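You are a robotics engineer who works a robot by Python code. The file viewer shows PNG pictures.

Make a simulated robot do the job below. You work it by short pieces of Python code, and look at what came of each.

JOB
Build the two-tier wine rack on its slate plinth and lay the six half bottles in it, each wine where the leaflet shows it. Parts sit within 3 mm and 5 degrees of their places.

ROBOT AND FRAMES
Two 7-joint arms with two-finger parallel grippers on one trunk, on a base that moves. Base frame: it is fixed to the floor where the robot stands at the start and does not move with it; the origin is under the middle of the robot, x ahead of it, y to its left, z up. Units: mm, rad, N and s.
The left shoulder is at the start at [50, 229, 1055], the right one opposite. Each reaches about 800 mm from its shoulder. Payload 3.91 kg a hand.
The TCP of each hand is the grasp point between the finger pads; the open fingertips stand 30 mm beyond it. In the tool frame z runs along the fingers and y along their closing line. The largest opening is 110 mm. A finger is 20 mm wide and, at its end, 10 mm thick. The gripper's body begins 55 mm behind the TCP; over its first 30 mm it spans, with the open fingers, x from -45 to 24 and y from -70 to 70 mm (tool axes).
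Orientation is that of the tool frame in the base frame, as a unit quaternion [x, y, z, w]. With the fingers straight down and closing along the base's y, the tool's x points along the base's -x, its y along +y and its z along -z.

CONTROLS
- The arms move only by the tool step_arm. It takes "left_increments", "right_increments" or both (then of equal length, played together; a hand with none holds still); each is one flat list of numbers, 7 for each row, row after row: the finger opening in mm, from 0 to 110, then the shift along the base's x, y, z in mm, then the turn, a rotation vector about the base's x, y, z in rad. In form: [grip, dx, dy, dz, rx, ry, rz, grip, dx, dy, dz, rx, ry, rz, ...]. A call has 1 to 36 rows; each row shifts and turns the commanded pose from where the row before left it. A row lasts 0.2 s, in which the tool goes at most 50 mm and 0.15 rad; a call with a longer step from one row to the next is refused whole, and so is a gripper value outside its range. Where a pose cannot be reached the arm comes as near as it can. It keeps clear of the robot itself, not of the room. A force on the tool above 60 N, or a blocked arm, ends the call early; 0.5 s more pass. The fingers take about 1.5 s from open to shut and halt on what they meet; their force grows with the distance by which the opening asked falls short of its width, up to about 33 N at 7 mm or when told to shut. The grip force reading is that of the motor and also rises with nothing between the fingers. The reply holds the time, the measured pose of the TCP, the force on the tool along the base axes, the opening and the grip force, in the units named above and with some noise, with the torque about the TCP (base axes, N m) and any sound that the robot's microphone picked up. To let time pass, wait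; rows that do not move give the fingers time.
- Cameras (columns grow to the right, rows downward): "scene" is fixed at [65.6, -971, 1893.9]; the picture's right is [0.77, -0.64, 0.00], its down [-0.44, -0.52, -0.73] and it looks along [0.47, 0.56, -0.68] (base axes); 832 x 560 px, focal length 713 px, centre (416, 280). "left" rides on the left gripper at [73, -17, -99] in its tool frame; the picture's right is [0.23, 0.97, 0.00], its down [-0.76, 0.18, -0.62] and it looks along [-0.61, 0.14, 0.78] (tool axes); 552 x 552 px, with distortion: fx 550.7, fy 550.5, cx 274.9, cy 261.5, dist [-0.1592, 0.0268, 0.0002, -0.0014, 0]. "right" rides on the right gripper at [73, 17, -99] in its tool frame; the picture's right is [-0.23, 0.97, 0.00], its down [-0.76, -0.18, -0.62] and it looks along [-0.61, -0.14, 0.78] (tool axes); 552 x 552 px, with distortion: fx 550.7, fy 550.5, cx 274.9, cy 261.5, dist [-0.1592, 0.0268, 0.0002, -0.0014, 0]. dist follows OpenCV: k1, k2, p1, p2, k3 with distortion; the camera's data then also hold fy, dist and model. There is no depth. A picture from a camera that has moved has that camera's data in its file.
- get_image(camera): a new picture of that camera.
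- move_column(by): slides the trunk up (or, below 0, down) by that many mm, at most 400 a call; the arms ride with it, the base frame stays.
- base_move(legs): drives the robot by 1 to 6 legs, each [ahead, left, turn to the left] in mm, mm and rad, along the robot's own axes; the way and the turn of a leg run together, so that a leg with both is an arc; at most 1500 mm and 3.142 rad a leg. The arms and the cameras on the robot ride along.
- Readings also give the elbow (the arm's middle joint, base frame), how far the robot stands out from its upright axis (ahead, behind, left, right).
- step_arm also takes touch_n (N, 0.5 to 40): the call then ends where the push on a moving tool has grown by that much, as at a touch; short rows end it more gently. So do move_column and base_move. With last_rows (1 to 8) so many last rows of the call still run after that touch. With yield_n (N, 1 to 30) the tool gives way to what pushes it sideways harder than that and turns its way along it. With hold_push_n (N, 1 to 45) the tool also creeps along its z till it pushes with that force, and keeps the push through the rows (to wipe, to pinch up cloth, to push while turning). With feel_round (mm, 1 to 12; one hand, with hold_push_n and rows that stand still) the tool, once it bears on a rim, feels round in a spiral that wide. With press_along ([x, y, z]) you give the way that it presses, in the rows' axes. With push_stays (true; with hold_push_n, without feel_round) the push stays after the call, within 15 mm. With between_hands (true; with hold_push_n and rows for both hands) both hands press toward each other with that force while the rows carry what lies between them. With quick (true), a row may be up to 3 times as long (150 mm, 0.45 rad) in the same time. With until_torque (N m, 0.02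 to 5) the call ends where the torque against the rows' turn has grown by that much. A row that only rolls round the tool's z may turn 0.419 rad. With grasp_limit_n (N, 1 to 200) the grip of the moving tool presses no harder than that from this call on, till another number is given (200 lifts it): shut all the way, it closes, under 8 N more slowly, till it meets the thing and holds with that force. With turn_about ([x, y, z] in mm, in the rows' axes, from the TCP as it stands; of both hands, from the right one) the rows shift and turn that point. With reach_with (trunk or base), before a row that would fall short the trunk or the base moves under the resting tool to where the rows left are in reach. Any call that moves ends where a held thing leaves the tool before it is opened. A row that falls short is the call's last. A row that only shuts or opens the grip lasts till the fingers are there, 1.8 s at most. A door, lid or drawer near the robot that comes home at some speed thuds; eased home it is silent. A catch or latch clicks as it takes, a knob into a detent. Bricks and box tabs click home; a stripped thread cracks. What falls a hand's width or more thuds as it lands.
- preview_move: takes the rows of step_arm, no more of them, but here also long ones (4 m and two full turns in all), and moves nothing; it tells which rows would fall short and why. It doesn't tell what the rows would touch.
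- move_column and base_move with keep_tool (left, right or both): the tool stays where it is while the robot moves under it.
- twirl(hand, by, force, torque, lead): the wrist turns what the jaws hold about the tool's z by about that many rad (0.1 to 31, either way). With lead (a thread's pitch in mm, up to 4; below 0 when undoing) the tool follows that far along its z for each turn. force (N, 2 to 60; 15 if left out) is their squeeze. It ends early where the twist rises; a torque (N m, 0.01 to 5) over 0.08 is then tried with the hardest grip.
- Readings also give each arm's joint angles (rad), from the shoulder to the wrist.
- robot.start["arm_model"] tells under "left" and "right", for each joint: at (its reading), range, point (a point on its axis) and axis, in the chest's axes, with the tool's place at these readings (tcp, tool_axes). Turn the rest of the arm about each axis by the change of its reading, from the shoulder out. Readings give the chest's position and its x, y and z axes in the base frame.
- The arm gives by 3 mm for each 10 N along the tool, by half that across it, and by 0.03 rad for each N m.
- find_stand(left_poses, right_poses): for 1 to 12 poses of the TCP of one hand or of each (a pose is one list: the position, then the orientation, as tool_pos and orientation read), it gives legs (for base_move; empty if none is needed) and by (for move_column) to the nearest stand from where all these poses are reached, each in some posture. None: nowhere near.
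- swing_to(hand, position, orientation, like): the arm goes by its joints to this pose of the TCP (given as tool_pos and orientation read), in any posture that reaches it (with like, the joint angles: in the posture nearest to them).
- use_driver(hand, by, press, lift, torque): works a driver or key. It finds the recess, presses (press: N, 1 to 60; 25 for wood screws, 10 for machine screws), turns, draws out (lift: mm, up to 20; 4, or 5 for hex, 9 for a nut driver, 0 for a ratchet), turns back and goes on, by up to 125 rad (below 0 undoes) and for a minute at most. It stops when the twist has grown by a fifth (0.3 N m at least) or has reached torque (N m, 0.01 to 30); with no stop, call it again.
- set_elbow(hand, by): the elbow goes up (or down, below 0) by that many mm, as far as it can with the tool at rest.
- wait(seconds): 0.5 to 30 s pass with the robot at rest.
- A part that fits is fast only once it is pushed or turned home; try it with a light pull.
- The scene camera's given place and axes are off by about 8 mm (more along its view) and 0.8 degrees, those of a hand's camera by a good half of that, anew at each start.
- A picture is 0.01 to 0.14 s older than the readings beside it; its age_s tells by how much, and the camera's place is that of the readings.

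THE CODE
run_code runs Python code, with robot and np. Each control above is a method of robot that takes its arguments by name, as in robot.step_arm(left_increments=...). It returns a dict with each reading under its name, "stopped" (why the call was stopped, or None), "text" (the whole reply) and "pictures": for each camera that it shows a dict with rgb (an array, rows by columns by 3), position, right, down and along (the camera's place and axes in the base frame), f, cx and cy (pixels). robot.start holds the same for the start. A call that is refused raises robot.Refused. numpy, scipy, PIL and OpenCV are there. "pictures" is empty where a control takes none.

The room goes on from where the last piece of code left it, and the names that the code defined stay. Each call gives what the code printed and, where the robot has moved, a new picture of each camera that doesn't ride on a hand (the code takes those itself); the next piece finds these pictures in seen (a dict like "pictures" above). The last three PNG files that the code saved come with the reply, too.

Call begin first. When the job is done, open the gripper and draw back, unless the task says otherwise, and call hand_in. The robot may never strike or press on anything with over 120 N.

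Request:
begin()

```text
The code runs in /workdir/runs/start0.
time: 0.0
left_tool_pos: [378.4, 175.4, 1147.4]
left_orientation: [-0.001, 1.0, 0.0, 0.0]
left_contact_force: [-0.1, 0.2, 1.0]
left_moment: [-0.01, -0.01, -0.01]
left_opening: 109.8
left_finger_force: 0.2
left_joint angles: [2.176, 0.7, -1.428, 1.688, -1.002, 2.011, -1.986]
left_elbow: [253.3, 410.4, 1200.3]
right_tool_pos: [406.2, -90.0, 1182.7]
right_orientation: [0.0, 1.0, 0.0, 0.001]
right_contact_force: [-0.9, -0.3, 0.0]
right_moment: [0.02, 0.06, 0.01]
right_opening: 109.8
right_finger_force: 0.0
right_joint angles: [2.217, 0.386, -1.447, 1.375, -1.007, 2.011, -1.984]
right_elbow: [283.4, -326.6, 1233.1]
trunk travel left (down, up): [-275.0, 228.0]
robot x, y, heading: [-1.0, 2.5, 0.007]
stands out: [452.0, 295.0, 479.0, 393.0]
chest position: [-0.1, 1.0, 1055.1]
chest axes: [[1.0, 0.0, 0.0], [0.0, 1.0, 0.0], [0.0, 0.0, 1.0]]
at 0 s; pictures: scene
```

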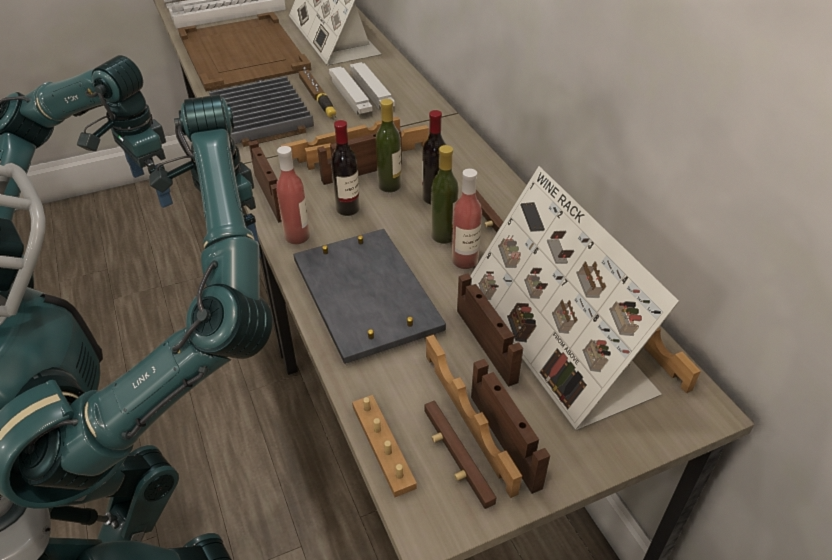

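```python
import numpy as np, cv2, os, json
from PIL import Image
print(robot.start.keys())
print(robot.start['arm_model'])
for c in ['scene','left','right']:
    r=robot.get_image(camera=c)
    p=r['pictures'][c]
    print(c,{k:v for k,v in p.items() if k!='rgb'})
    Image.fromarray(p['rgb']).save(f'{c}.png')
im=Image.open('scene.png'); im.resize((1664,1120),Image.LANCZOS).save('scene.png')
print([m for m in dir(robot) if not m.startswith('_')])
```

```text
dict_keys(['stopped', 'text', 'time', 'left_tool_pos', 'left_orientation', 'left_contact_force', 'left_moment', 'left_opening', 'left_finger_force', 'left_joint angles', 'left_elbow', 'right_tool_pos', 'right_orientation', 'right_contact_force', 'right_moment', 'right_opening', 'right_finger_force', 'right_joint angles', 'right_elbow', 'trunk travel left (down, up)', 'robot x, y, heading', 'stands out', 'chest position', 'chest axes', 'pictures', 'arm_model'])
{'left': {'at': [2.17573, 0.699, -1.42803, 1.68721, -1.00112, 2.00992, -1.98706], 'range': [[-1.15192, 2.96706], [-0.40143, 2.56563], [-2.56563, 2.56563], [0.03491, 2.51327], [-2.86234, 2.86234], [-2.00713, 2.00713], [-3.00197, 3.00197]], 'point': [[50.0, 164.6, 0.0], [50.0, 229.0, 0.0], [108.6, 288.8, 40.5], [254.0, 413.3, 144.5], [302.8, 344.9, 195.2], [377.6, 176.2, 282.0], [377.6, 176.1, 227.0]], 'axis': [[0.0, -1.0, 0.0], [-0.5688, 0.0, 0.8225], [-0.6296, -0.6435, -0.4354], [0.6383, -0.1089, -0.762], [-0.3668, 0.8273, -0.4255], [0.9142, 0.4053, 0.0], [-0.0001, 0.0003, 1.0]], 'slides': [False, False, False, False, False, False, False], 'tcp': [377.6, 176.1, 92.0], 'tool_axes': [[-1.0, -0.0011, -0.0001], [-0.0011, 1.0, -0.0003], [0.0001, -0.0003, -1.0]]}, 'right': {'at': [2.21604, 0.38589, -1.44723, 1.37514, -1.00688, 2.00992, -1.98461], 'range': [[-1.15192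, 2.96706], [-0.40143, 2.56563], [-2.56563, 2.56563], [0.03491, 2.51327], [-2.86234, 2.86234], [-2.00713, 2.00713], [-3.00197, 3.00197]], 'point': [[50.0, -164.6, 0.0], [50.0, -229.0, 0.0], [118.8, -264.0, 51.8], [283.9, -327.3, 179.2], [332.5, -258.7, 229.7], [406.7, -89.6, 316.4], [406.8, -89.6, 261.4]], 'axis': [[0.0, -1.0, 0.0], [0.6014, 0.0, -0.7989], [0.7402, -0.3764, 0.5572], [-0.6339, -0.1142, 0.7649], [0.3639, 0.8287, 0.4253], [-0.9156, 0.4021, -0.0001], [0.0001, 0.0, -1.0]], 'slides': [False, False, False, False, False, False, False], 'tcp': [406.8, -89.6, 126.4], 'tool_axes': [[-1.0, -0.0001, -0.0001], [-0.0001, 1.0, 0.0], [0.0001, 0.0, -1.0]]}}
scene {'position': array([  65.6, -971. , 1893.9]), 'right': array([ 0.7694, -0.6388,  0.    ]), 'down': array([-0.4355, -0.5246, -0.7315]), 'along': array([ 0.4673,  0.5628, -0.6818]), 'f': 712.9, 'cx': 416.0, 'cy': 280.0, 'age_s': 0.087}
left {'position': array([ 305. ,  160.6, 1246.8]), 'right': array([-2.274e-01,  9.738e-01, -3.000e-04]), 'down': array([0.7613, 0.1779, 0.6236]), 'along': array([ 0.6073,  0.1416, -0.7817]), 'f': 550.7, 'cx': 274.9, 'cy': 261.5, 'fy': 550.5, 'dist': array([-0.1592,  0.0268,  0.0002, -0.0014,  0.    ]), 'model': 'radial', 'age_s': 0.08}
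right {'position': array([ 334.4,  -73.7, 1279.3]), 'right': array([ 2.272e-01,  9.739e-01, -3.000e-04]), 'down': array([ 0.7619, -0.1776,  0.6229]), 'along': array([ 0.6066, -0.1417, -0.7823]), 'f': 550.7, 'cx': 274.9, 'cy': 261.5, 'fy': 550.5, 'dist': array([-0.1592,  0.0268,  0.0002, -0.0014,  0.    ]), 'model': 'radial', 'age_s': 0.105}
['Refused', 'start']
at 0 s; pictures: left.png, right.png, scene.png
```

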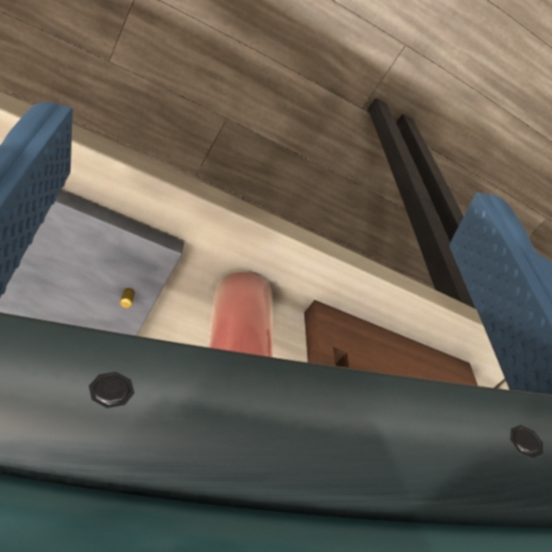

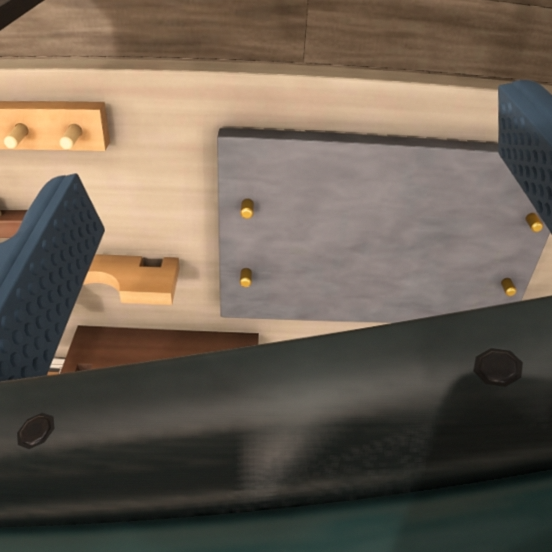

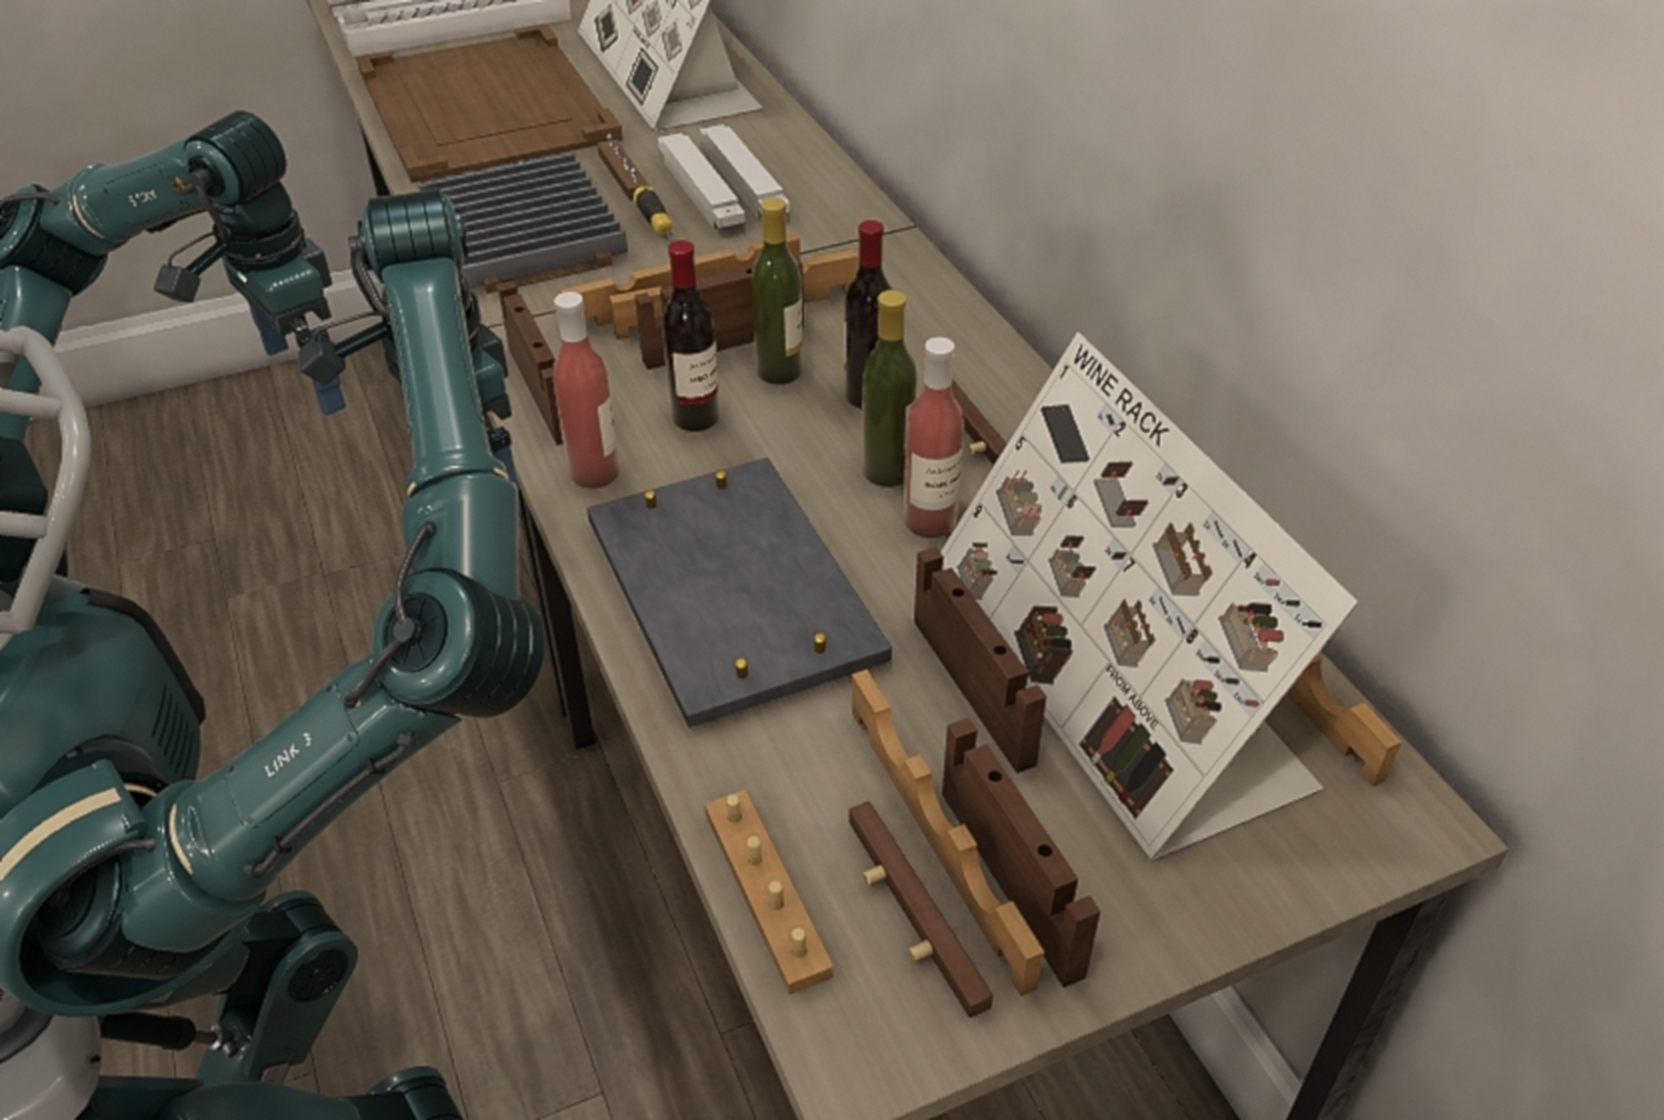

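```python
from scipy.spatial.transform import Rotation as Rot
np.set_printoptions(precision=2,suppress=True,linewidth=150)
PIC={}
def snap(c,name=None,save=True,scale=1,rot=False):
    r=robot.get_image(camera=c); p=dict(r['pictures'][c])
    name=name or c
    PIC[name]=p
    if save:
        im=Image.fromarray(p['rgb'])
        if scale!=1: im=im.resize((int(im.width*scale),int(im.height*scale)),Image.LANCZOS)
        if rot: im=im.rotate(180)
        im.save(name+'.png')
    return p
def Kof(p): return np.array([[p['f'],0,p['cx']],[0,p.get('fy',p['f']),p['cy']],[0,0,1.]])
def Dof(p): return np.array(p.get('dist',np.zeros(5)),float)
def Rof(p): return np.stack([p['right'],p['down'],p['along']],1).astype(float)
def ray(p,uv):
    x=cv2.undistortPointsIter(np.array([[uv]],float),Kof(p),Dof(p),None,None,(3,50,1e-9))[0,0]
    d=Rof(p)@np.array([x[0],x[1],1.]); return np.array(p['position'],float),d/np.linalg.norm(d)
def onz(p,uv,z):
    o,d=ray(p,uv); return o+d*(z-o[2])/d[2]
def onplane(p,uv,p0,n):
    o,d=ray(p,uv); n=np.array(n,float); return o+d*((np.array(p0)-o)@n)/(d@n)
def proj(p,P):
    P=np.atleast_2d(np.array(P,float)); c=(P-p['position'])@Rof(p)
    uv,_=cv2.projectPoints(c,np.zeros(3),np.zeros(3),Kof(p),Dof(p)); return uv[:,0]
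def tri(*obs):
    A=np.zeros((3,3));b=np.zeros(3);L=[]
    for p,uv in obs:
        o,d=ray(p,uv);M=np.eye(3)-np.outer(d,d);A+=M;b+=M@o;L.append((M,o))
    X=np.linalg.solve(A,b); return X,[round(float(np.linalg.norm(M@(X-o))),1) for M,o in L]
S=snap('scene','s0',save=False);R0=snap('right','r0',save=False);L0=snap('left','l0',save=False)
for a,b in [((325,247),(534,224)),((360.5,238),(509,289)),((370.5,331),(247,211)),((410,319),(246,280)),((294,253),None),((344.5,358),(218,138)),((445.5,326),(221,316))]:
    if b: print(tri((S,a),(R0,b)))
print(tri((S,(325,247)),(R0,(534,224)),(L0,(126,301))))
```

```text
(array([694.92, 114.62, 837.67]), [4.7, 4.7])
(array([779.6 ,  91.82, 835.61]), [3.2, 3.2])
(array([ 612.82, -164.38,  844.34]), [5.4, 5.4])
(array([ 696.82, -187.84,  842.06]), [4.9, 4.9])
(array([ 540.9 , -173.84,  825.67]), [4.5, 4.5])
(array([ 754.39, -234.85,  823.98]), [2.2, 2.2])
(array([686.29, 103.49, 853.41]), [4.3, 8.6, 4.7])
at 0 s; pictures: none, as the robot has not moved
```

```python
pts={'table fr corner':(752,425),'table front edge1':(398,558),'table front edge2':(160,20),'seam back':(456,114),'leaf bottom R':(577,428),'leaf foot':(660,394),
'rose1':(297,236),'red1':(347,207),'white1':(390,184),'red2':(434,196),'white2':(443,236),'rose2':(466,261),
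'pegbar a':(364,402),'pegbar b':(406,491),'dark bar a':(431,410),'dark bar b':(490,503),'rail a':(433,358),'rail b':(514,493),'side1 a':(462,313),'side1 b':(513,383),'side2 a':(477,395),'side2 b':(537,490),'side3 b':(280,220),'rail back':(690,389)}
for k,v in pts.items(): print(k,onz(S,v,803))
im=Image.fromarray(S['rgb']).crop((460,155,690,440)).resize((1150,1425),Image.LANCZOS);im.save('a.png')
im=Image.fromarray(S['rgb']).crop((230,80,520,280)).resize((1450,1000),Image.LANCZOS);im.save('b.png')
```

```text
table fr corner [1039.3  -767.39  803.  ]
table front edge1 [ 379.26 -548.7   803.  ]
table front edge2 [ 985.18 1614.24  803.  ]
seam back [1370.66  413.47  803.  ]
leaf bottom R [ 786.16 -565.83  803.  ]
leaf foot [ 968.34 -615.54  803.  ]
rose1 [692.31 231.55 803.  ]
red1 [851.88 248.33 803.  ]
white1 [996.76 257.26 803.  ]
red2 [1051.06  143.48  803.  ]
white2 [962.3    7.38 803.  ]
rose2 [943.3  -94.76 803.  ]
pegbar a [ 520.69 -268.57  803.  ]
pegbar b [ 463.45 -465.21  803.  ]
dark bar a [ 606.34 -363.86  803.  ]
dark bar b [ 557.89 -572.8   803.  ]
rail a [ 692.79 -269.11  803.  ]
rail b [ 602.29 -585.4   803.  ]
side1 a [ 822.86 -212.96  803.  ]
side1 b [ 770.81 -416.76  803.  ]
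side2 a [ 696.96 -393.34  803.  ]
side2 b [ 636.54 -606.45  803.  ]
side3 b [693.82 310.88 803.  ]
rail back [1022.87 -645.14  803.  ]
at 0 s; pictures: a.png, b.png
```

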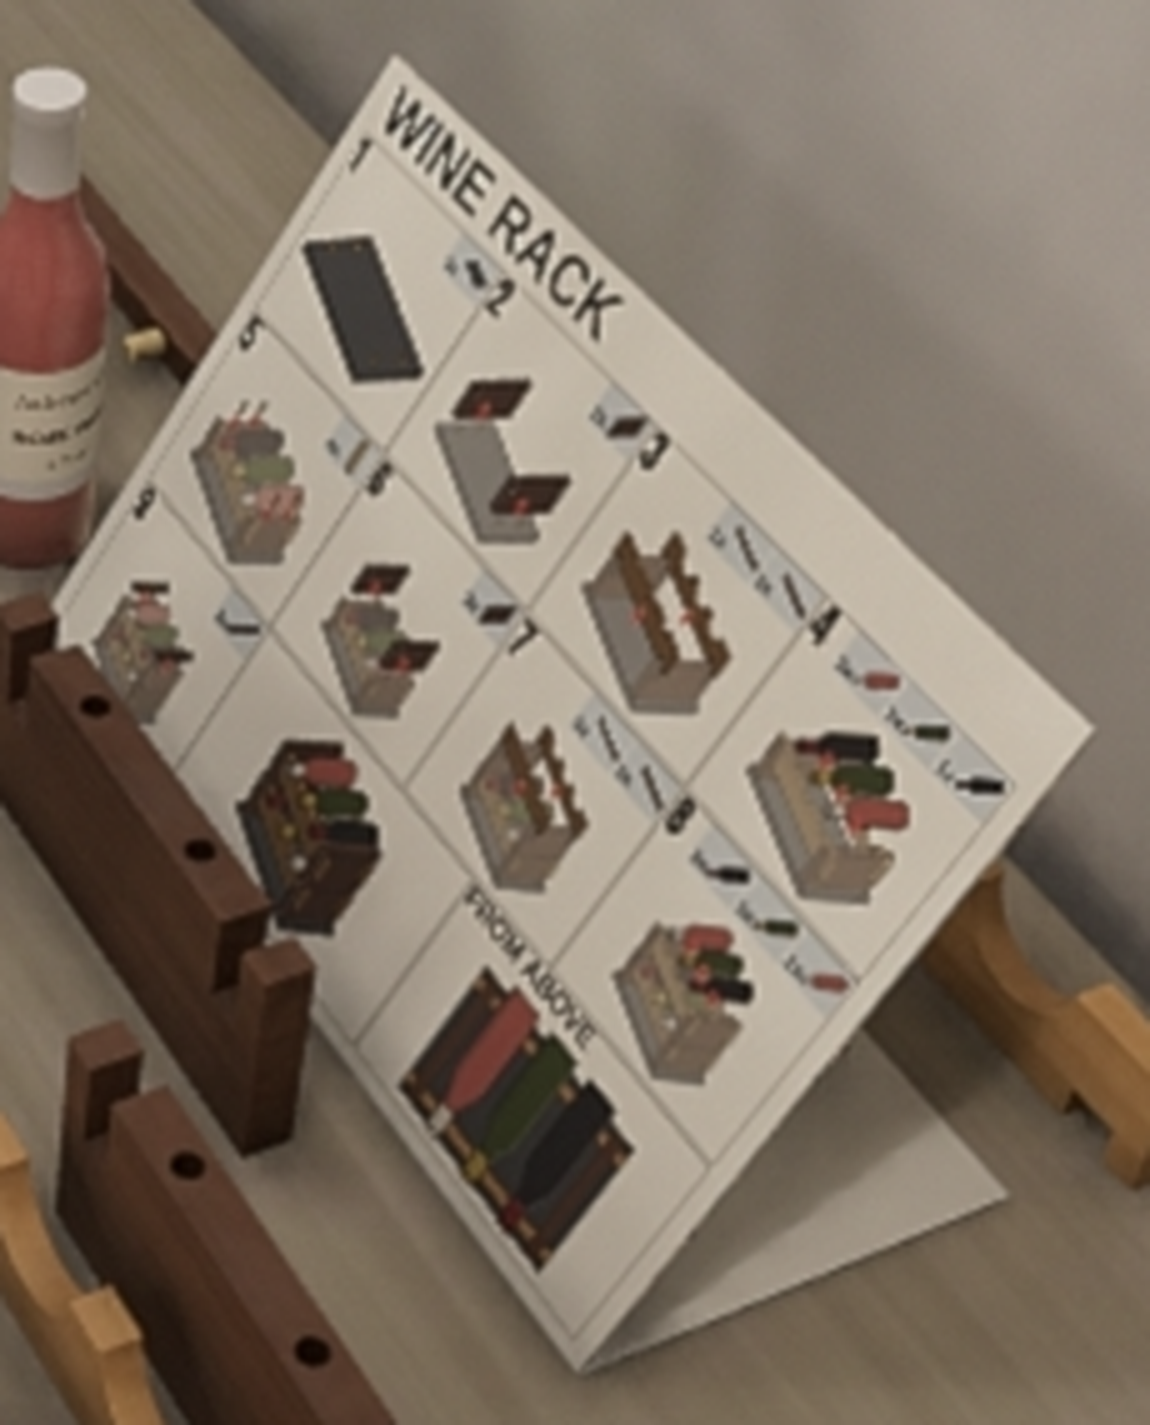

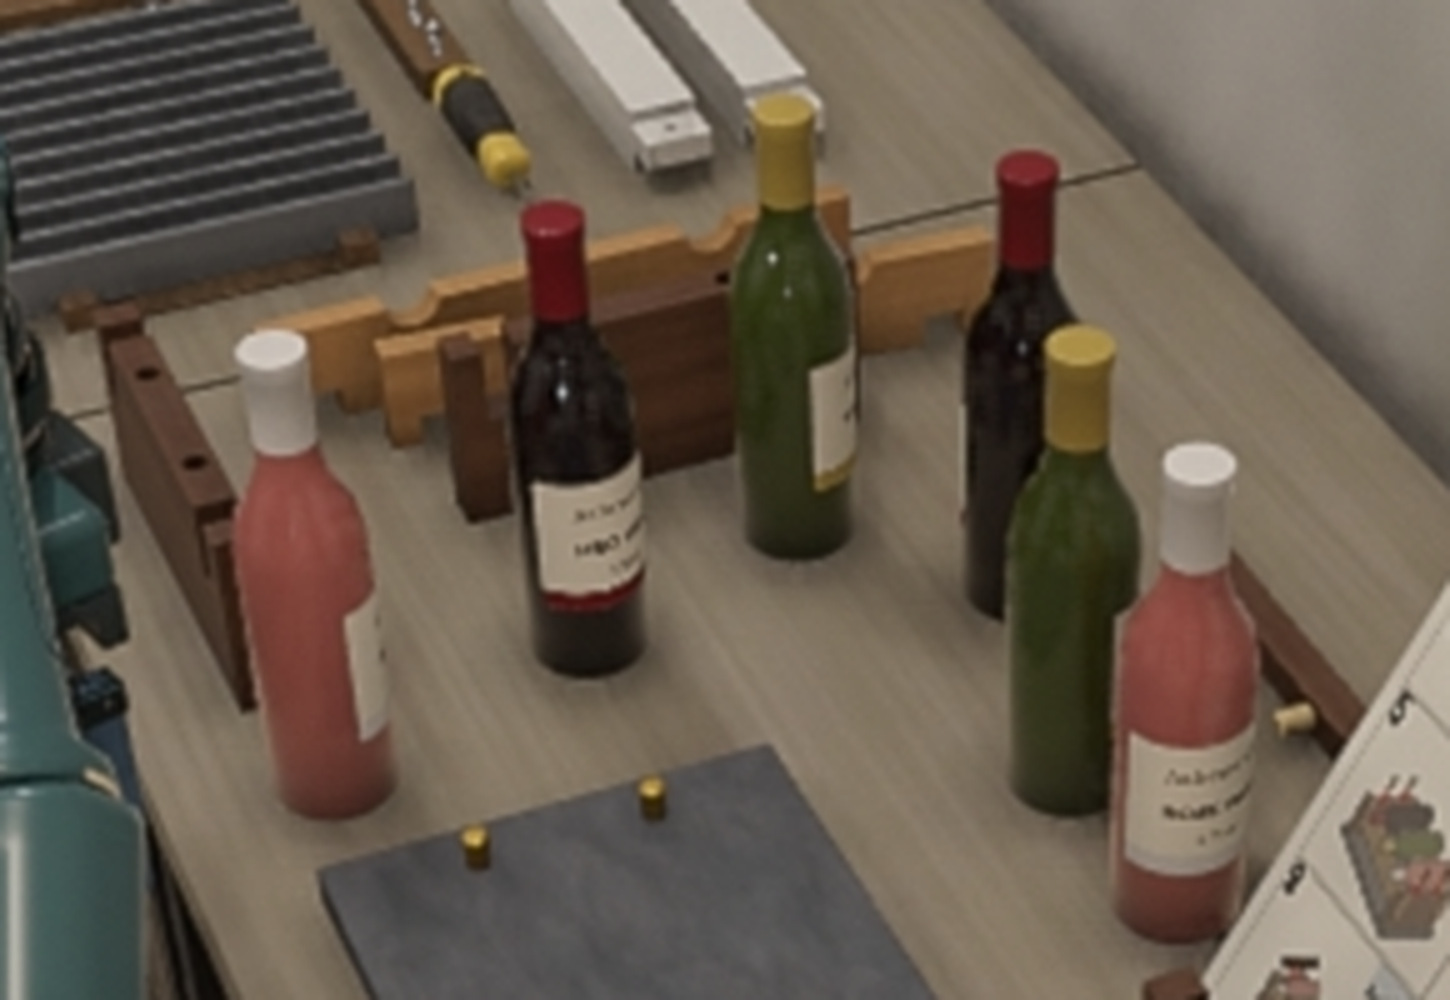

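```python
TH=np.radians(-15.7)
def Rz(a): return Rot.from_rotvec([0,0,a]).as_matrix()
def Rx(a): return Rot.from_rotvec([a,0,0]).as_matrix()
def Ry(a): return Rot.from_rotvec([0,a,0]).as_matrix()
RT=Rz(TH)
def W(p): return RT@np.array(p,float)
def T(p): return RT.T@np.array(p,float)
DOWN=np.diag([-1.,1,-1])
LAST={}
def upd(r):
    LAST.update({k:v for k,v in r.items() if k!='pictures'}); return r
r=robot.get_image(camera='left'); print(r.keys()); print(r['text'])
r=robot.wait(seconds=0.5); print(r['text']); upd(r)
for uv,z in [((228,545),120),((170,480),450),((100,370),900)]: print(onz(S,uv,z))
```

```text
dict_keys(['stopped', 'text', 'taken', 'pictures'])
taken
time: 0.5
left_tool_pos: [378.4, 175.4, 1147.4]
left_orientation: [-0.001, 1.0, 0.0, 0.0]
left_contact_force: [0.3, -0.7, -0.1]
left_mean force: [0.24, -0.02, 0.43]
left_moment: [0.0, 0.02, 0.01]
left_opening: 109.8
left_finger_force: 0.0
left_joint angles: [2.176, 0.7, -1.428, 1.688, -1.002, 2.011, -1.988]
left_elbow: [253.3, 410.4, 1200.3]
right_tool_pos: [406.2, -90.0, 1182.7]
right_orientation: [0.0, 1.0, 0.0, 0.001]
right_contact_force: [0.6, 0.3, 0.9]
right_mean force: [0.12, -0.05, -0.18]
right_moment: [0.03, 0.0, 0.01]
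right_opening: 109.8
right_finger_force: 0.2
right_joint angles: [2.217, 0.386, -1.447, 1.375, -1.007, 2.011, -1.984]
right_elbow: [283.4, -326.6, 1233.1]
trunk travel left (down, up): [-275.0, 228.0]
robot x, y, heading: [-1.0, 2.5, 0.007]
stands out: [452.0, 295.0, 479.0, 393.0]
chest position: [-0.1, 1.0, 1055.1]
chest axes: [[1.0, 0.0, 0.0], [0.0, 1.0, 0.0], [0.0, 0.0, 1.0]]
[256.28  26.43 120.  ]
[195.22  64.38 450.  ]
[157.11  30.06 900.  ]
at 1 s; pictures: scene
```

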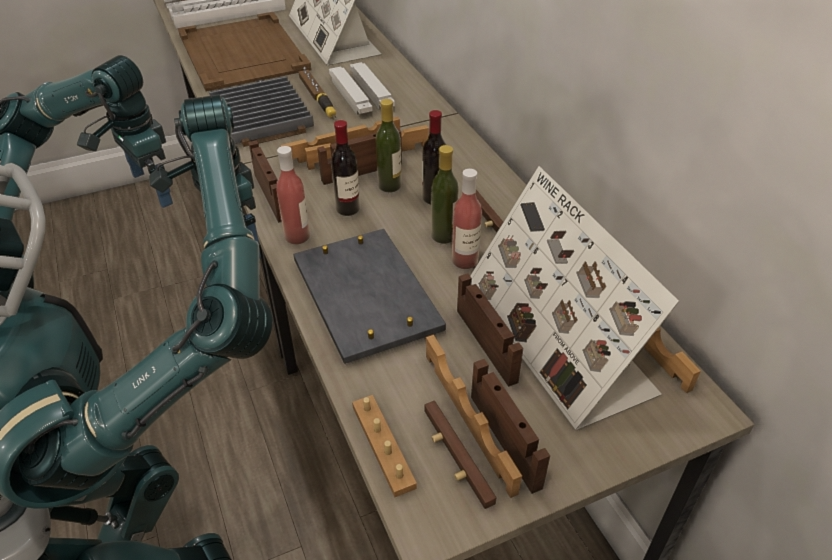

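```python
GRIP={'left':110,'right':110}
def pose(h):
    """pose in table frame"""
    return T(LAST[h+'_tool_pos']), RT.T@Rot.from_quat(LAST[h+'_orientation']).as_matrix()
def rows_between(p0,R0,p1,R1,g,step=40,astep=0.12,nmin=1):
    d=W(p1)-W(p0); rv=RT@Rot.from_matrix(R1@R0.T).as_rotvec()
    n=int(max(nmin,np.ceil(np.linalg.norm(d)/step),np.ceil(np.linalg.norm(rv)/astep)))
    return [[g,*(d/n),*(rv/n)] for _ in range(n)]
def flat(rows): return [float(x) for r in rows for x in r]
def brief(h):
    p,R=pose(h)
    f=LAST.get(h+'_contact_force')
    print(f"{h} p={p} z={R[:,2].round(3).tolist()} y={R[:,1].round(3).tolist()} F={T(f)} open={LAST[h+'_opening']} gf={LAST[h+'_finger_force']} stop={LAST.get('stopped')}")
def extra(r):
    known=('time','left_','right_','trunk travel','robot x','stands out','chest ')
    L=[l for l in r['text'].split('\n') if not l.startswith(known)]
    if L: print('  >>',' | '.join(L))
def base_T():
    b=LAST['robot x, y, heading']; q=T([b[0],b[1],0]); return np.array([q[0],q[1],b[2]-TH])
def base_to(u,v,a=0.0,**kw):
    b=base_T(); d=Rz(-b[2])@np.array([u-b[0],v-b[1],0]); da=a-b[2]
    legs=[]
    if abs(da)>0.02:
        d=Rz(-a)@np.array([u-b[0],v-b[1],0]); legs=[[0,0,float(da)],[float(d[0]),float(d[1]),0]]
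    else: legs=[[float(d[0]),float(d[1]),0]]
    r=upd(robot.base_move(legs=legs,**kw)); extra(r); print('base',base_T(),r['stopped'],LAST['stands out'])
    return r
def col(by,**kw):
    r=upd(robot.move_column(by=float(by),**kw)); extra(r); print('chest',LAST['chest position'],LAST['trunk travel left (down, up)'],r['stopped']); return r
col(100)
base_to(180,60,0)
brief('left');brief('right')
```

```text
chest [-0.6, -0.2, 1154.9] [-375.0, 128.0] None
base [179.85  55.64  -0.  ] None [452.0, 295.0, 479.0, 393.0]
left p=[ 559.87  229.57 1247.  ] z=[0.0, 0.0, -1.0] y=[0.005, 1.0, 0.0] F=[ 0.04 -0.51  0.3 ] open=109.8 gf=0.2 stop=None
right p=[ 588.13  -35.06 1280.4 ] z=[0.0, 0.0, -1.0] y=[0.005, 1.0, 0.0] F=[0.73 0.72 0.1 ] open=109.8 gf=0.1 stop=None
at 5 s; pictures: scene
```

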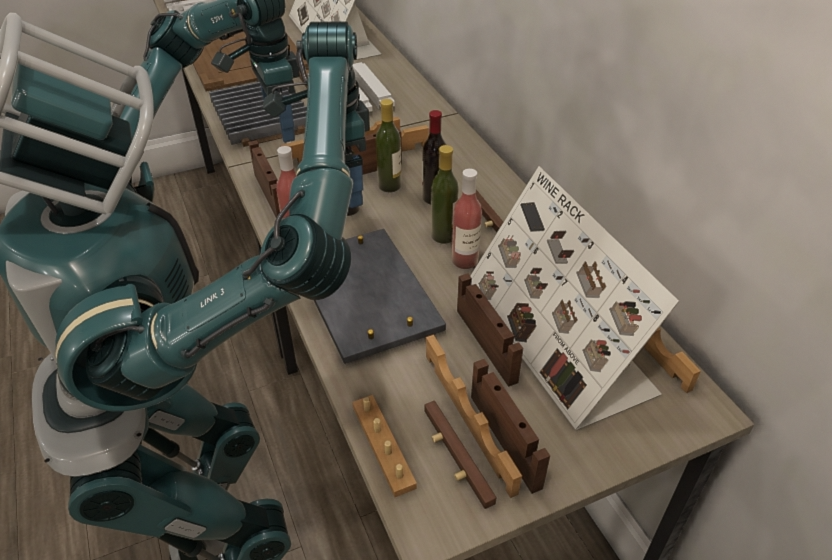

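```python
CAMP={'left':np.array([73,-17,-99.]),'right':np.array([73,17,-99.])}
CAMR={}
for h,p in (('left',L0),('right',R0)):
    Rt=Rot.from_quat(robot.start[h+'_orientation']).as_matrix()
    CAMR[h]=Rt.T@Rof(p); CAMP[h]=Rt.T@(p['position']-np.array(robot.start[h+'_tool_pos']))
print(CAMP,CAMR)
def ori(yaw=0,pitch=0,roll=0): return Rz(np.radians(yaw))@Ry(-np.radians(pitch))@Rx(np.radians(roll))@DOWN
def preview(h,wps):
    p,R=pose(h);rows=[]
    for q,Q in wps:
        rows+=rows_between(p,R,q,Q,GRIP[h],step=100,astep=0.3);p,R=np.array(q,float),Q
    r=robot.preview_move(**{h+'_increments':flat(rows[:36])}); return r
def go(h,p=None,R=None,g=None,step=40,astep=0.12,quiet=False,hold=0,nmin=1,**kw):
    p0,R0_=pose(h)
    p=p0 if p is None else np.array(p,float); R=R0_ if R is None else R
    if g is not None: GRIP[h]=g
    rows=rows_between(p0,R0_,p,R,GRIP[h],step,astep,nmin)+[[GRIP[h],0,0,0,0,0,0]]*hold
    for i in range(0,len(rows),36):
        r=upd(robot.step_arm(**{h+'_increments':flat(rows[i:i+36])},**kw)); extra(r)
        if r['stopped']: break
    if not quiet:
        brief(h); q,Q=pose(h); print('   err',q-p,np.degrees(Rot.from_matrix(Q@R.T).as_rotvec()))
    return r
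def lookpose(h,target,dist,az,el,row=160):
    """camera looks at target (table frame) from dist; az heading of view, el degrees below horizontal"""
    d=Rz(np.radians(az))@np.array([np.cos(np.radians(el)),0,-np.sin(np.radians(el))])
    left=Rz(np.radians(az))@np.array([0,1.,0]); up=np.cross(d,left)
    Rc=np.stack([left,up,d],1)@Rx(-np.arctan((261.5-row)/550))
    R=Rc@CAMR[h].T; c=np.array(target,float)-d*dist
    u_,s_,v_=np.linalg.svd(R);R=u_@v_
    return c-R@CAMP[h],R
p,R=lookpose('right',(980,-130,930),450,0,35); print(p,R)
print(preview('right',[(p,R)])['text'])
```

```text
{'left': array([ 73.43, -14.65, -99.4 ]), 'right': array([ 71.61,  16.3 , -96.74])} {'left': array([[ 0.23, -0.76, -0.61],
       [ 0.97,  0.18,  0.14],
       [ 0.  , -0.62,  0.78]]), 'right': array([[-0.23, -0.76, -0.61],
       [ 0.97, -0.18, -0.14],
       [ 0.  , -0.62,  0.78]])}
[ 720.77 -129.54 1135.33] [[-0.87 -0.2   0.45]
 [-0.23  0.97  0.  ]
 [-0.44 -0.1  -0.89]]
every row is in reach
at 5 s; pictures: scene
```

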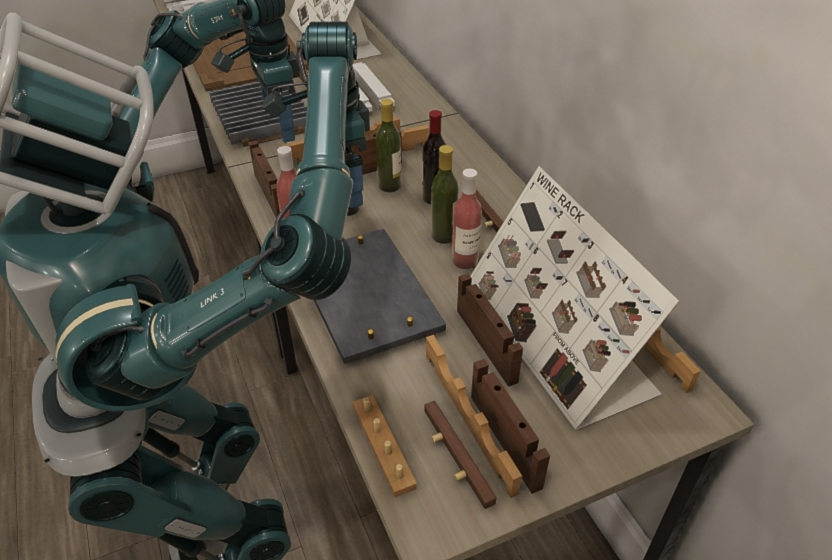

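```python
def shot(h,name,scale=2,rot=True):
    p=snap(h,name,save=False)
    p['tool']=(np.array(LAST[h+'_tool_pos']),Rot.from_quat(LAST[h+'_orientation']).as_matrix()); p['hand']=h
    im=Image.fromarray(p['rgb']).resize((552*scale,552*scale),Image.LANCZOS)
    if rot: im=im.rotate(180)
    im.save(name+'.png'); return p
go('right',p,R)
q=shot('right','lf0')
print(q['tool'][1].T@(q['position']-q['tool'][0]))
```

```text
>> right joints allow a turn about the tool's z of: [5.411, -0.524]
right p=[ 717.65 -129.64 1134.7 ] z=[0.454, -0.002, -0.891] y=[-0.2, 0.974, -0.104] F=[-0.18 -0.47  0.1 ] open=109.8 gf=0.1 stop=None
   err [-3.12 -0.1  -0.63] [-0.1   0.02 -0.18]
[ 71.65  16.75 -99.03]
at 7 s; pictures: scene, lf0.png
```

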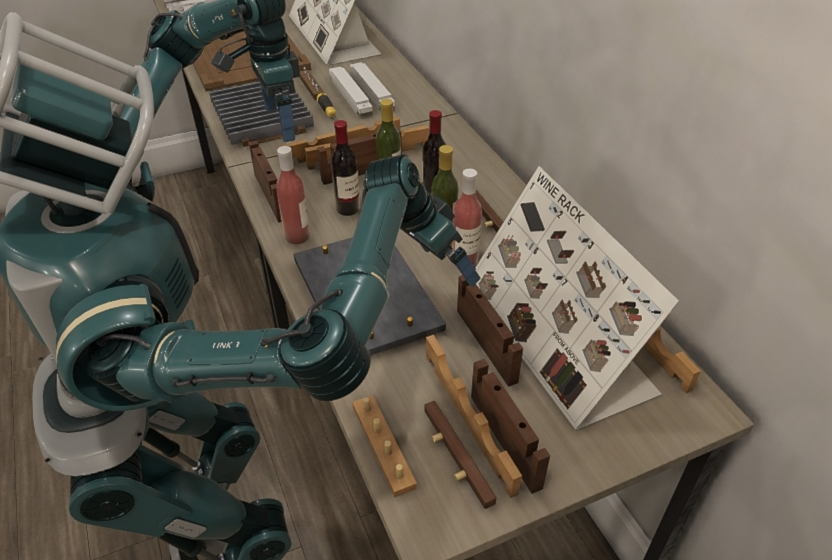

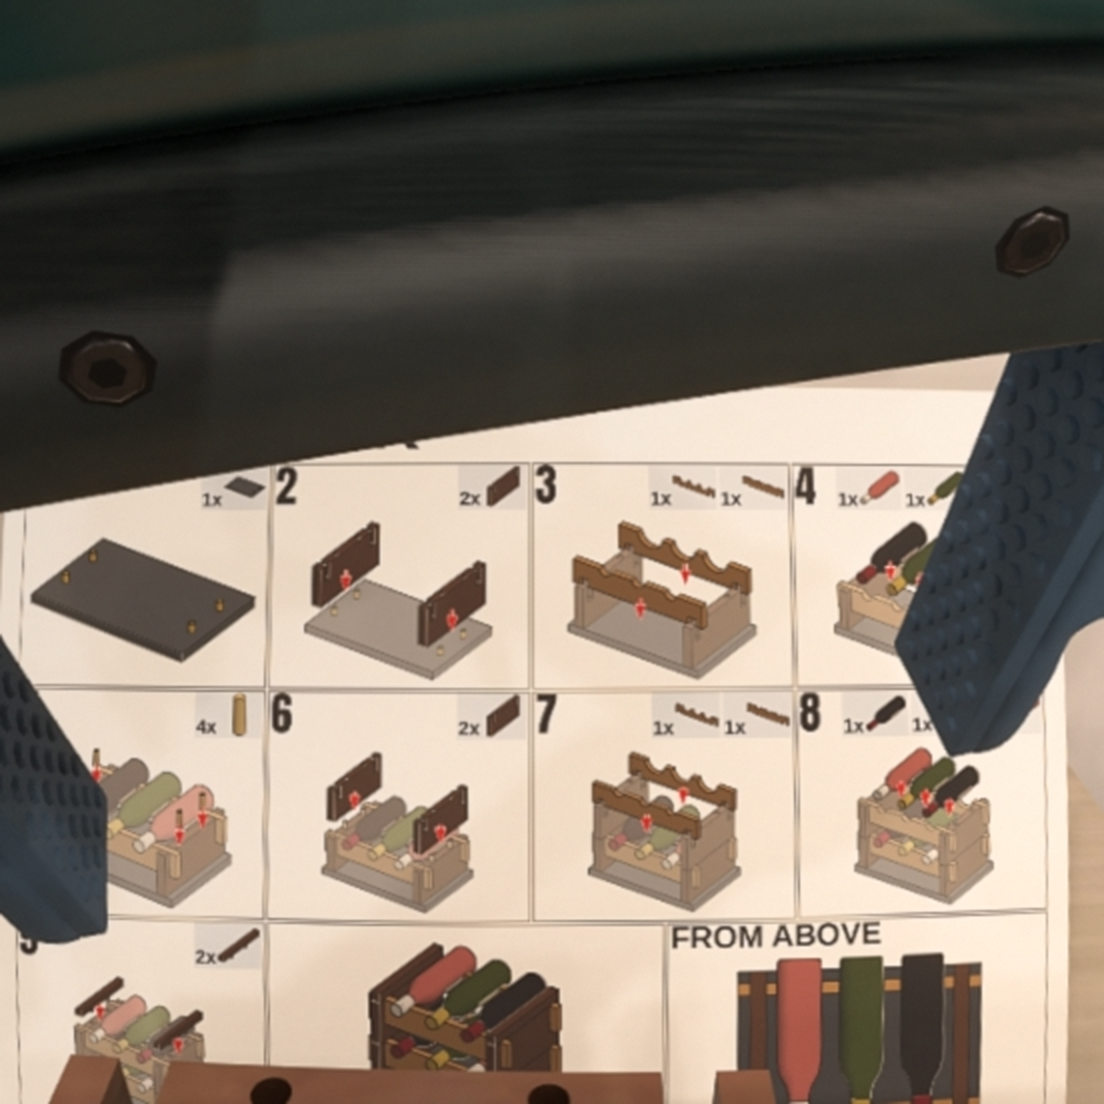

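```python
def D(x,y,s=2): return (551-((x+0.5)/s-0.5),551-((y+0.5)/s-0.5))
def A(x,y): return (460+(x+.5)/5-.5,155+(y+.5)/5-.5)
q=PIC['lf0']
LP=[]
for a,b in [((532,688),(525,607)),((268,688),(385,467)),((795,686),(685,785)),((532,921),(405,790)),((667,921),(470,880)),((532,463),(662,428)),((1046,910),(712,1165))]:
    X,e=tri((q,D(*a)),(S,A(*b))); LP.append(T(X)); print(T(X),e)
LP=np.array(LP); c=LP.mean(0); n=np.linalg.svd(LP-c)[2][2]; n*=np.sign(n[2]); print(c,n)
LC,LN=c,n
for b in [(393,55),(1095,727),(580,1372),(57,605)]: print(T(onplane(S,A(*b),W(c),W(n))))
```

```text
[ 989.75 -121.09  970.99] [2.9, 2.9]
[993.11 -15.54 963.89] [1.8, 1.8]
[ 989.29 -226.48  972.22] [3.2, 3.2]
[ 946.99 -121.16  888.76] [3.5, 3.5]
[ 942.76 -174.8   891.94] [3.2, 3.2]
[1036.64 -122.01 1047.4 ] [0.6, 0.6]
[ 943.43 -329.76  894.22] [5.3, 5.3]
[ 977.42 -158.69  947.06] [-0.87  0.03  0.5 ]
[1055.16  104.45 1068.49]
[1049.25 -338.46 1082.76]
[ 898.15 -341.08  818.45]
[912.61  99.6  819.25]
at 7 s; pictures: none, as the robot has not moved
```

```python
def look(h,target,dist,az,el,name,row=160,scale=2):
    p,R=lookpose(h,target,dist,az,el,row)
    t=preview(h,[(p,R)])['text']
    if 'every row' not in t: print(name,p,t); return None
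    go(h,p,R,quiet=True); 
    if LAST['stopped']: print(LAST['stopped'])
    print(name,pose(h)[0])
    return shot(h,name,scale)
look('right',(1012,-10,1008),240,0,35,'lf1')
look('right',(1012,-175,1008),220,0,35,'lf2')
look('right',(1012,-280,1008),220,0,35,'lf3')
```

```text
lf1 [ 924.79   -9.54 1092.87] right hand would fall short: row 3 (row 3: joint 7 at its end (1 is at the shoulder); short by 33.0 mm and 0.0 rad; no clear posture reaches the last pose from here; it does with the base 100.0 mm ahead and 0.0 to the left; it does with the tool turned by [-0.035, -0.524, 0.052] rad about the base axes; with reach_with the robot looks for a place from which the rows are in reach)
lf2 [ 941.18 -174.54 1081.4 ] right hand would fall short: row 3 (row 3: joint 7 at its end (1 is at the shoulder); short by 49.0 mm and 0.0 rad; no clear posture reaches the last pose from here; it does with the base 100.0 mm ahead and 0.0 to the left; it does with the tool turned by [-0.035, -0.524, 0.052] rad about the base axes; with reach_with the robot looks for a place from which the rows are in reach)
lf3 [ 941.18 -279.54 1081.4 ] right hand would fall short: row 3 (row 3: joint 7 at its end (1 is at the shoulder); short by 90.0 mm and 0.0 rad; no clear posture reaches the last pose from here; it does with the base 100.0 mm ahead and 0.0 to the left; with reach_with the robot looks for a place from which the rows are in reach)
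at 7 s; pictures: scene
```

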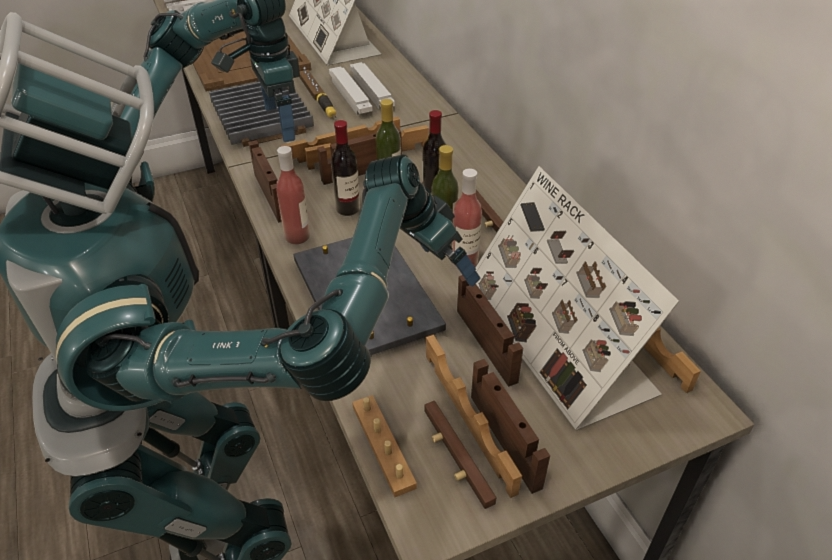

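```python
S1=snap('scene','s1',save=False)
for nm,uv in [('chest front',(199,272)),('chest front2',(186,245)),('hip',(160,410)),('kneeL',(259,440)),('kneeR',(290,540)),('waist',(143,420))]:
    print(nm,[T(onplane(S1,uv,W([0,v,0]),W([0,1,0]))).round(0).tolist() for v in (-120,-50,55,160,230)])
print(T(onz(S1,(398,558),803)),T(onz(S1,(240,190),803)))
Image.fromarray(S1['rgb']).crop((0,150,420,560)).resize((1260,1230),Image.LANCZOS).save('a.png')
```

```text
chest front [[348.0, -120.0, 1222.0], [350.0, -50.0, 1163.0], [353.0, 55.0, 1075.0], [356.0, 160.0, 986.0], [358.0, 230.0, 927.0]]
chest front2 [[342.0, -120.0, 1274.0], [343.0, -50.0, 1219.0], [345.0, 55.0, 1138.0], [347.0, 160.0, 1056.0], [349.0, 230.0, 1001.0]]
hip [[234.0, -120.0, 967.0], [226.0, -50.0, 885.0], [213.0, 55.0, 763.0], [201.0, 160.0, 641.0], [193.0, 230.0, 560.0]]
kneeL [[370.0, -120.0, 803.0], [374.0, -50.0, 707.0], [380.0, 55.0, 563.0], [385.0, 160.0, 420.0], [389.0, 230.0, 324.0]]
kneeR [[380.0, -120.0, 420.0], [385.0, -50.0, 291.0], [392.0, 55.0, 96.0], [399.0, 160.0, -98.0], [404.0, 230.0, -227.0]]
waist [[205.0, -120.0, 956.0], [194.0, -50.0, 874.0], [178.0, 55.0, 750.0], [162.0, 160.0, 627.0], [151.0, 230.0, 545.0]]
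[ 513.58 -425.6   803.  ] [524.01 651.1  803.  ]
at 7 s; pictures: a.png
```

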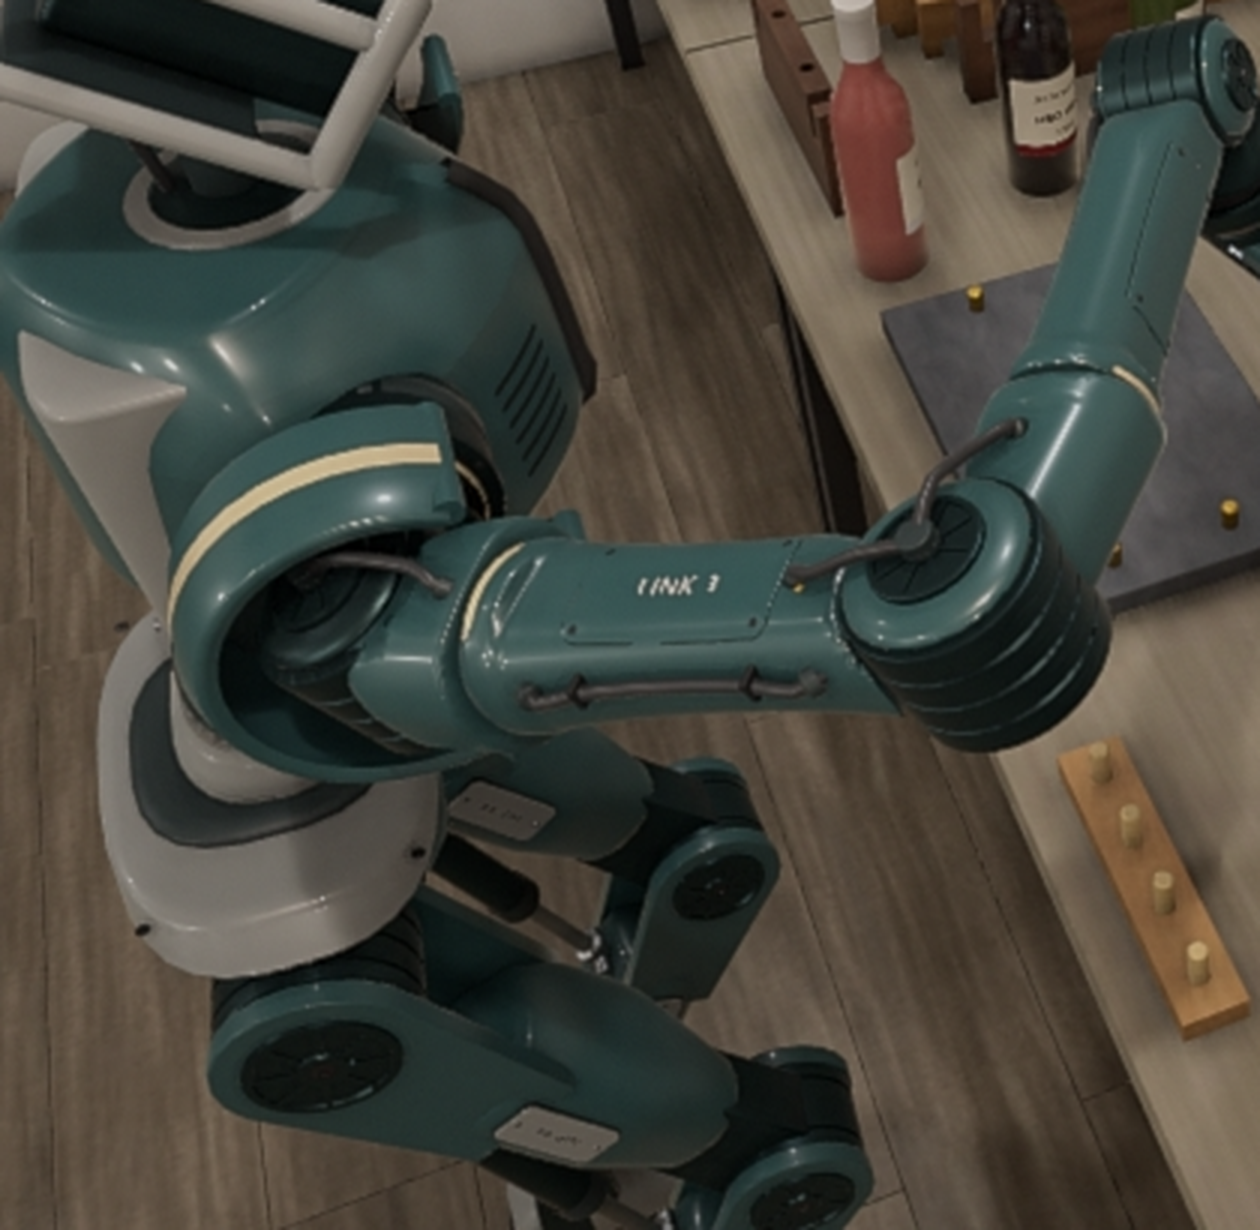

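```python
base_to(310,56,0,keep_tool='right')
brief('left');brief('right')
look('right',(1012,-20,1008),260,0,35,'lf1')
look('right',(1012,-175,1008),220,0,35,'lf2')
look('right',(1012,-280,1008),220,0,35,'lf3')
```

```text
base [307.03  51.82  -0.  ] None [447.0, 295.0, 478.0, 522.0]
left p=[ 686.82  230.24 1247.  ] z=[0.0, 0.0, -1.0] y=[0.005, 1.0, 0.0] F=[-0.22  0.04  0.4 ] open=109.8 gf=0.1 stop=None
right p=[ 719.34 -128.23 1134.9 ] z=[0.454, -0.002, -0.891] y=[-0.2, 0.974, -0.104] F=[ 0.31 -0.74 -0.6 ] open=109.8 gf=0.1 stop=None
  >> right joints allow a turn about the tool's z of: [5.411, -0.524]
lf1 [ 906.81  -19.86 1105.7 ]
  >> right joints allow a turn about the tool's z of: [5.585, -0.175]
lf2 [ 940.88 -175.44 1080.8 ]
  >> right joints allow a turn about the tool's z of: [5.934, 0.0]
lf3 [ 942.42 -280.34 1080.7 ]
at 14 s; pictures: scene, lf1.png, lf2.png, lf3.png
```

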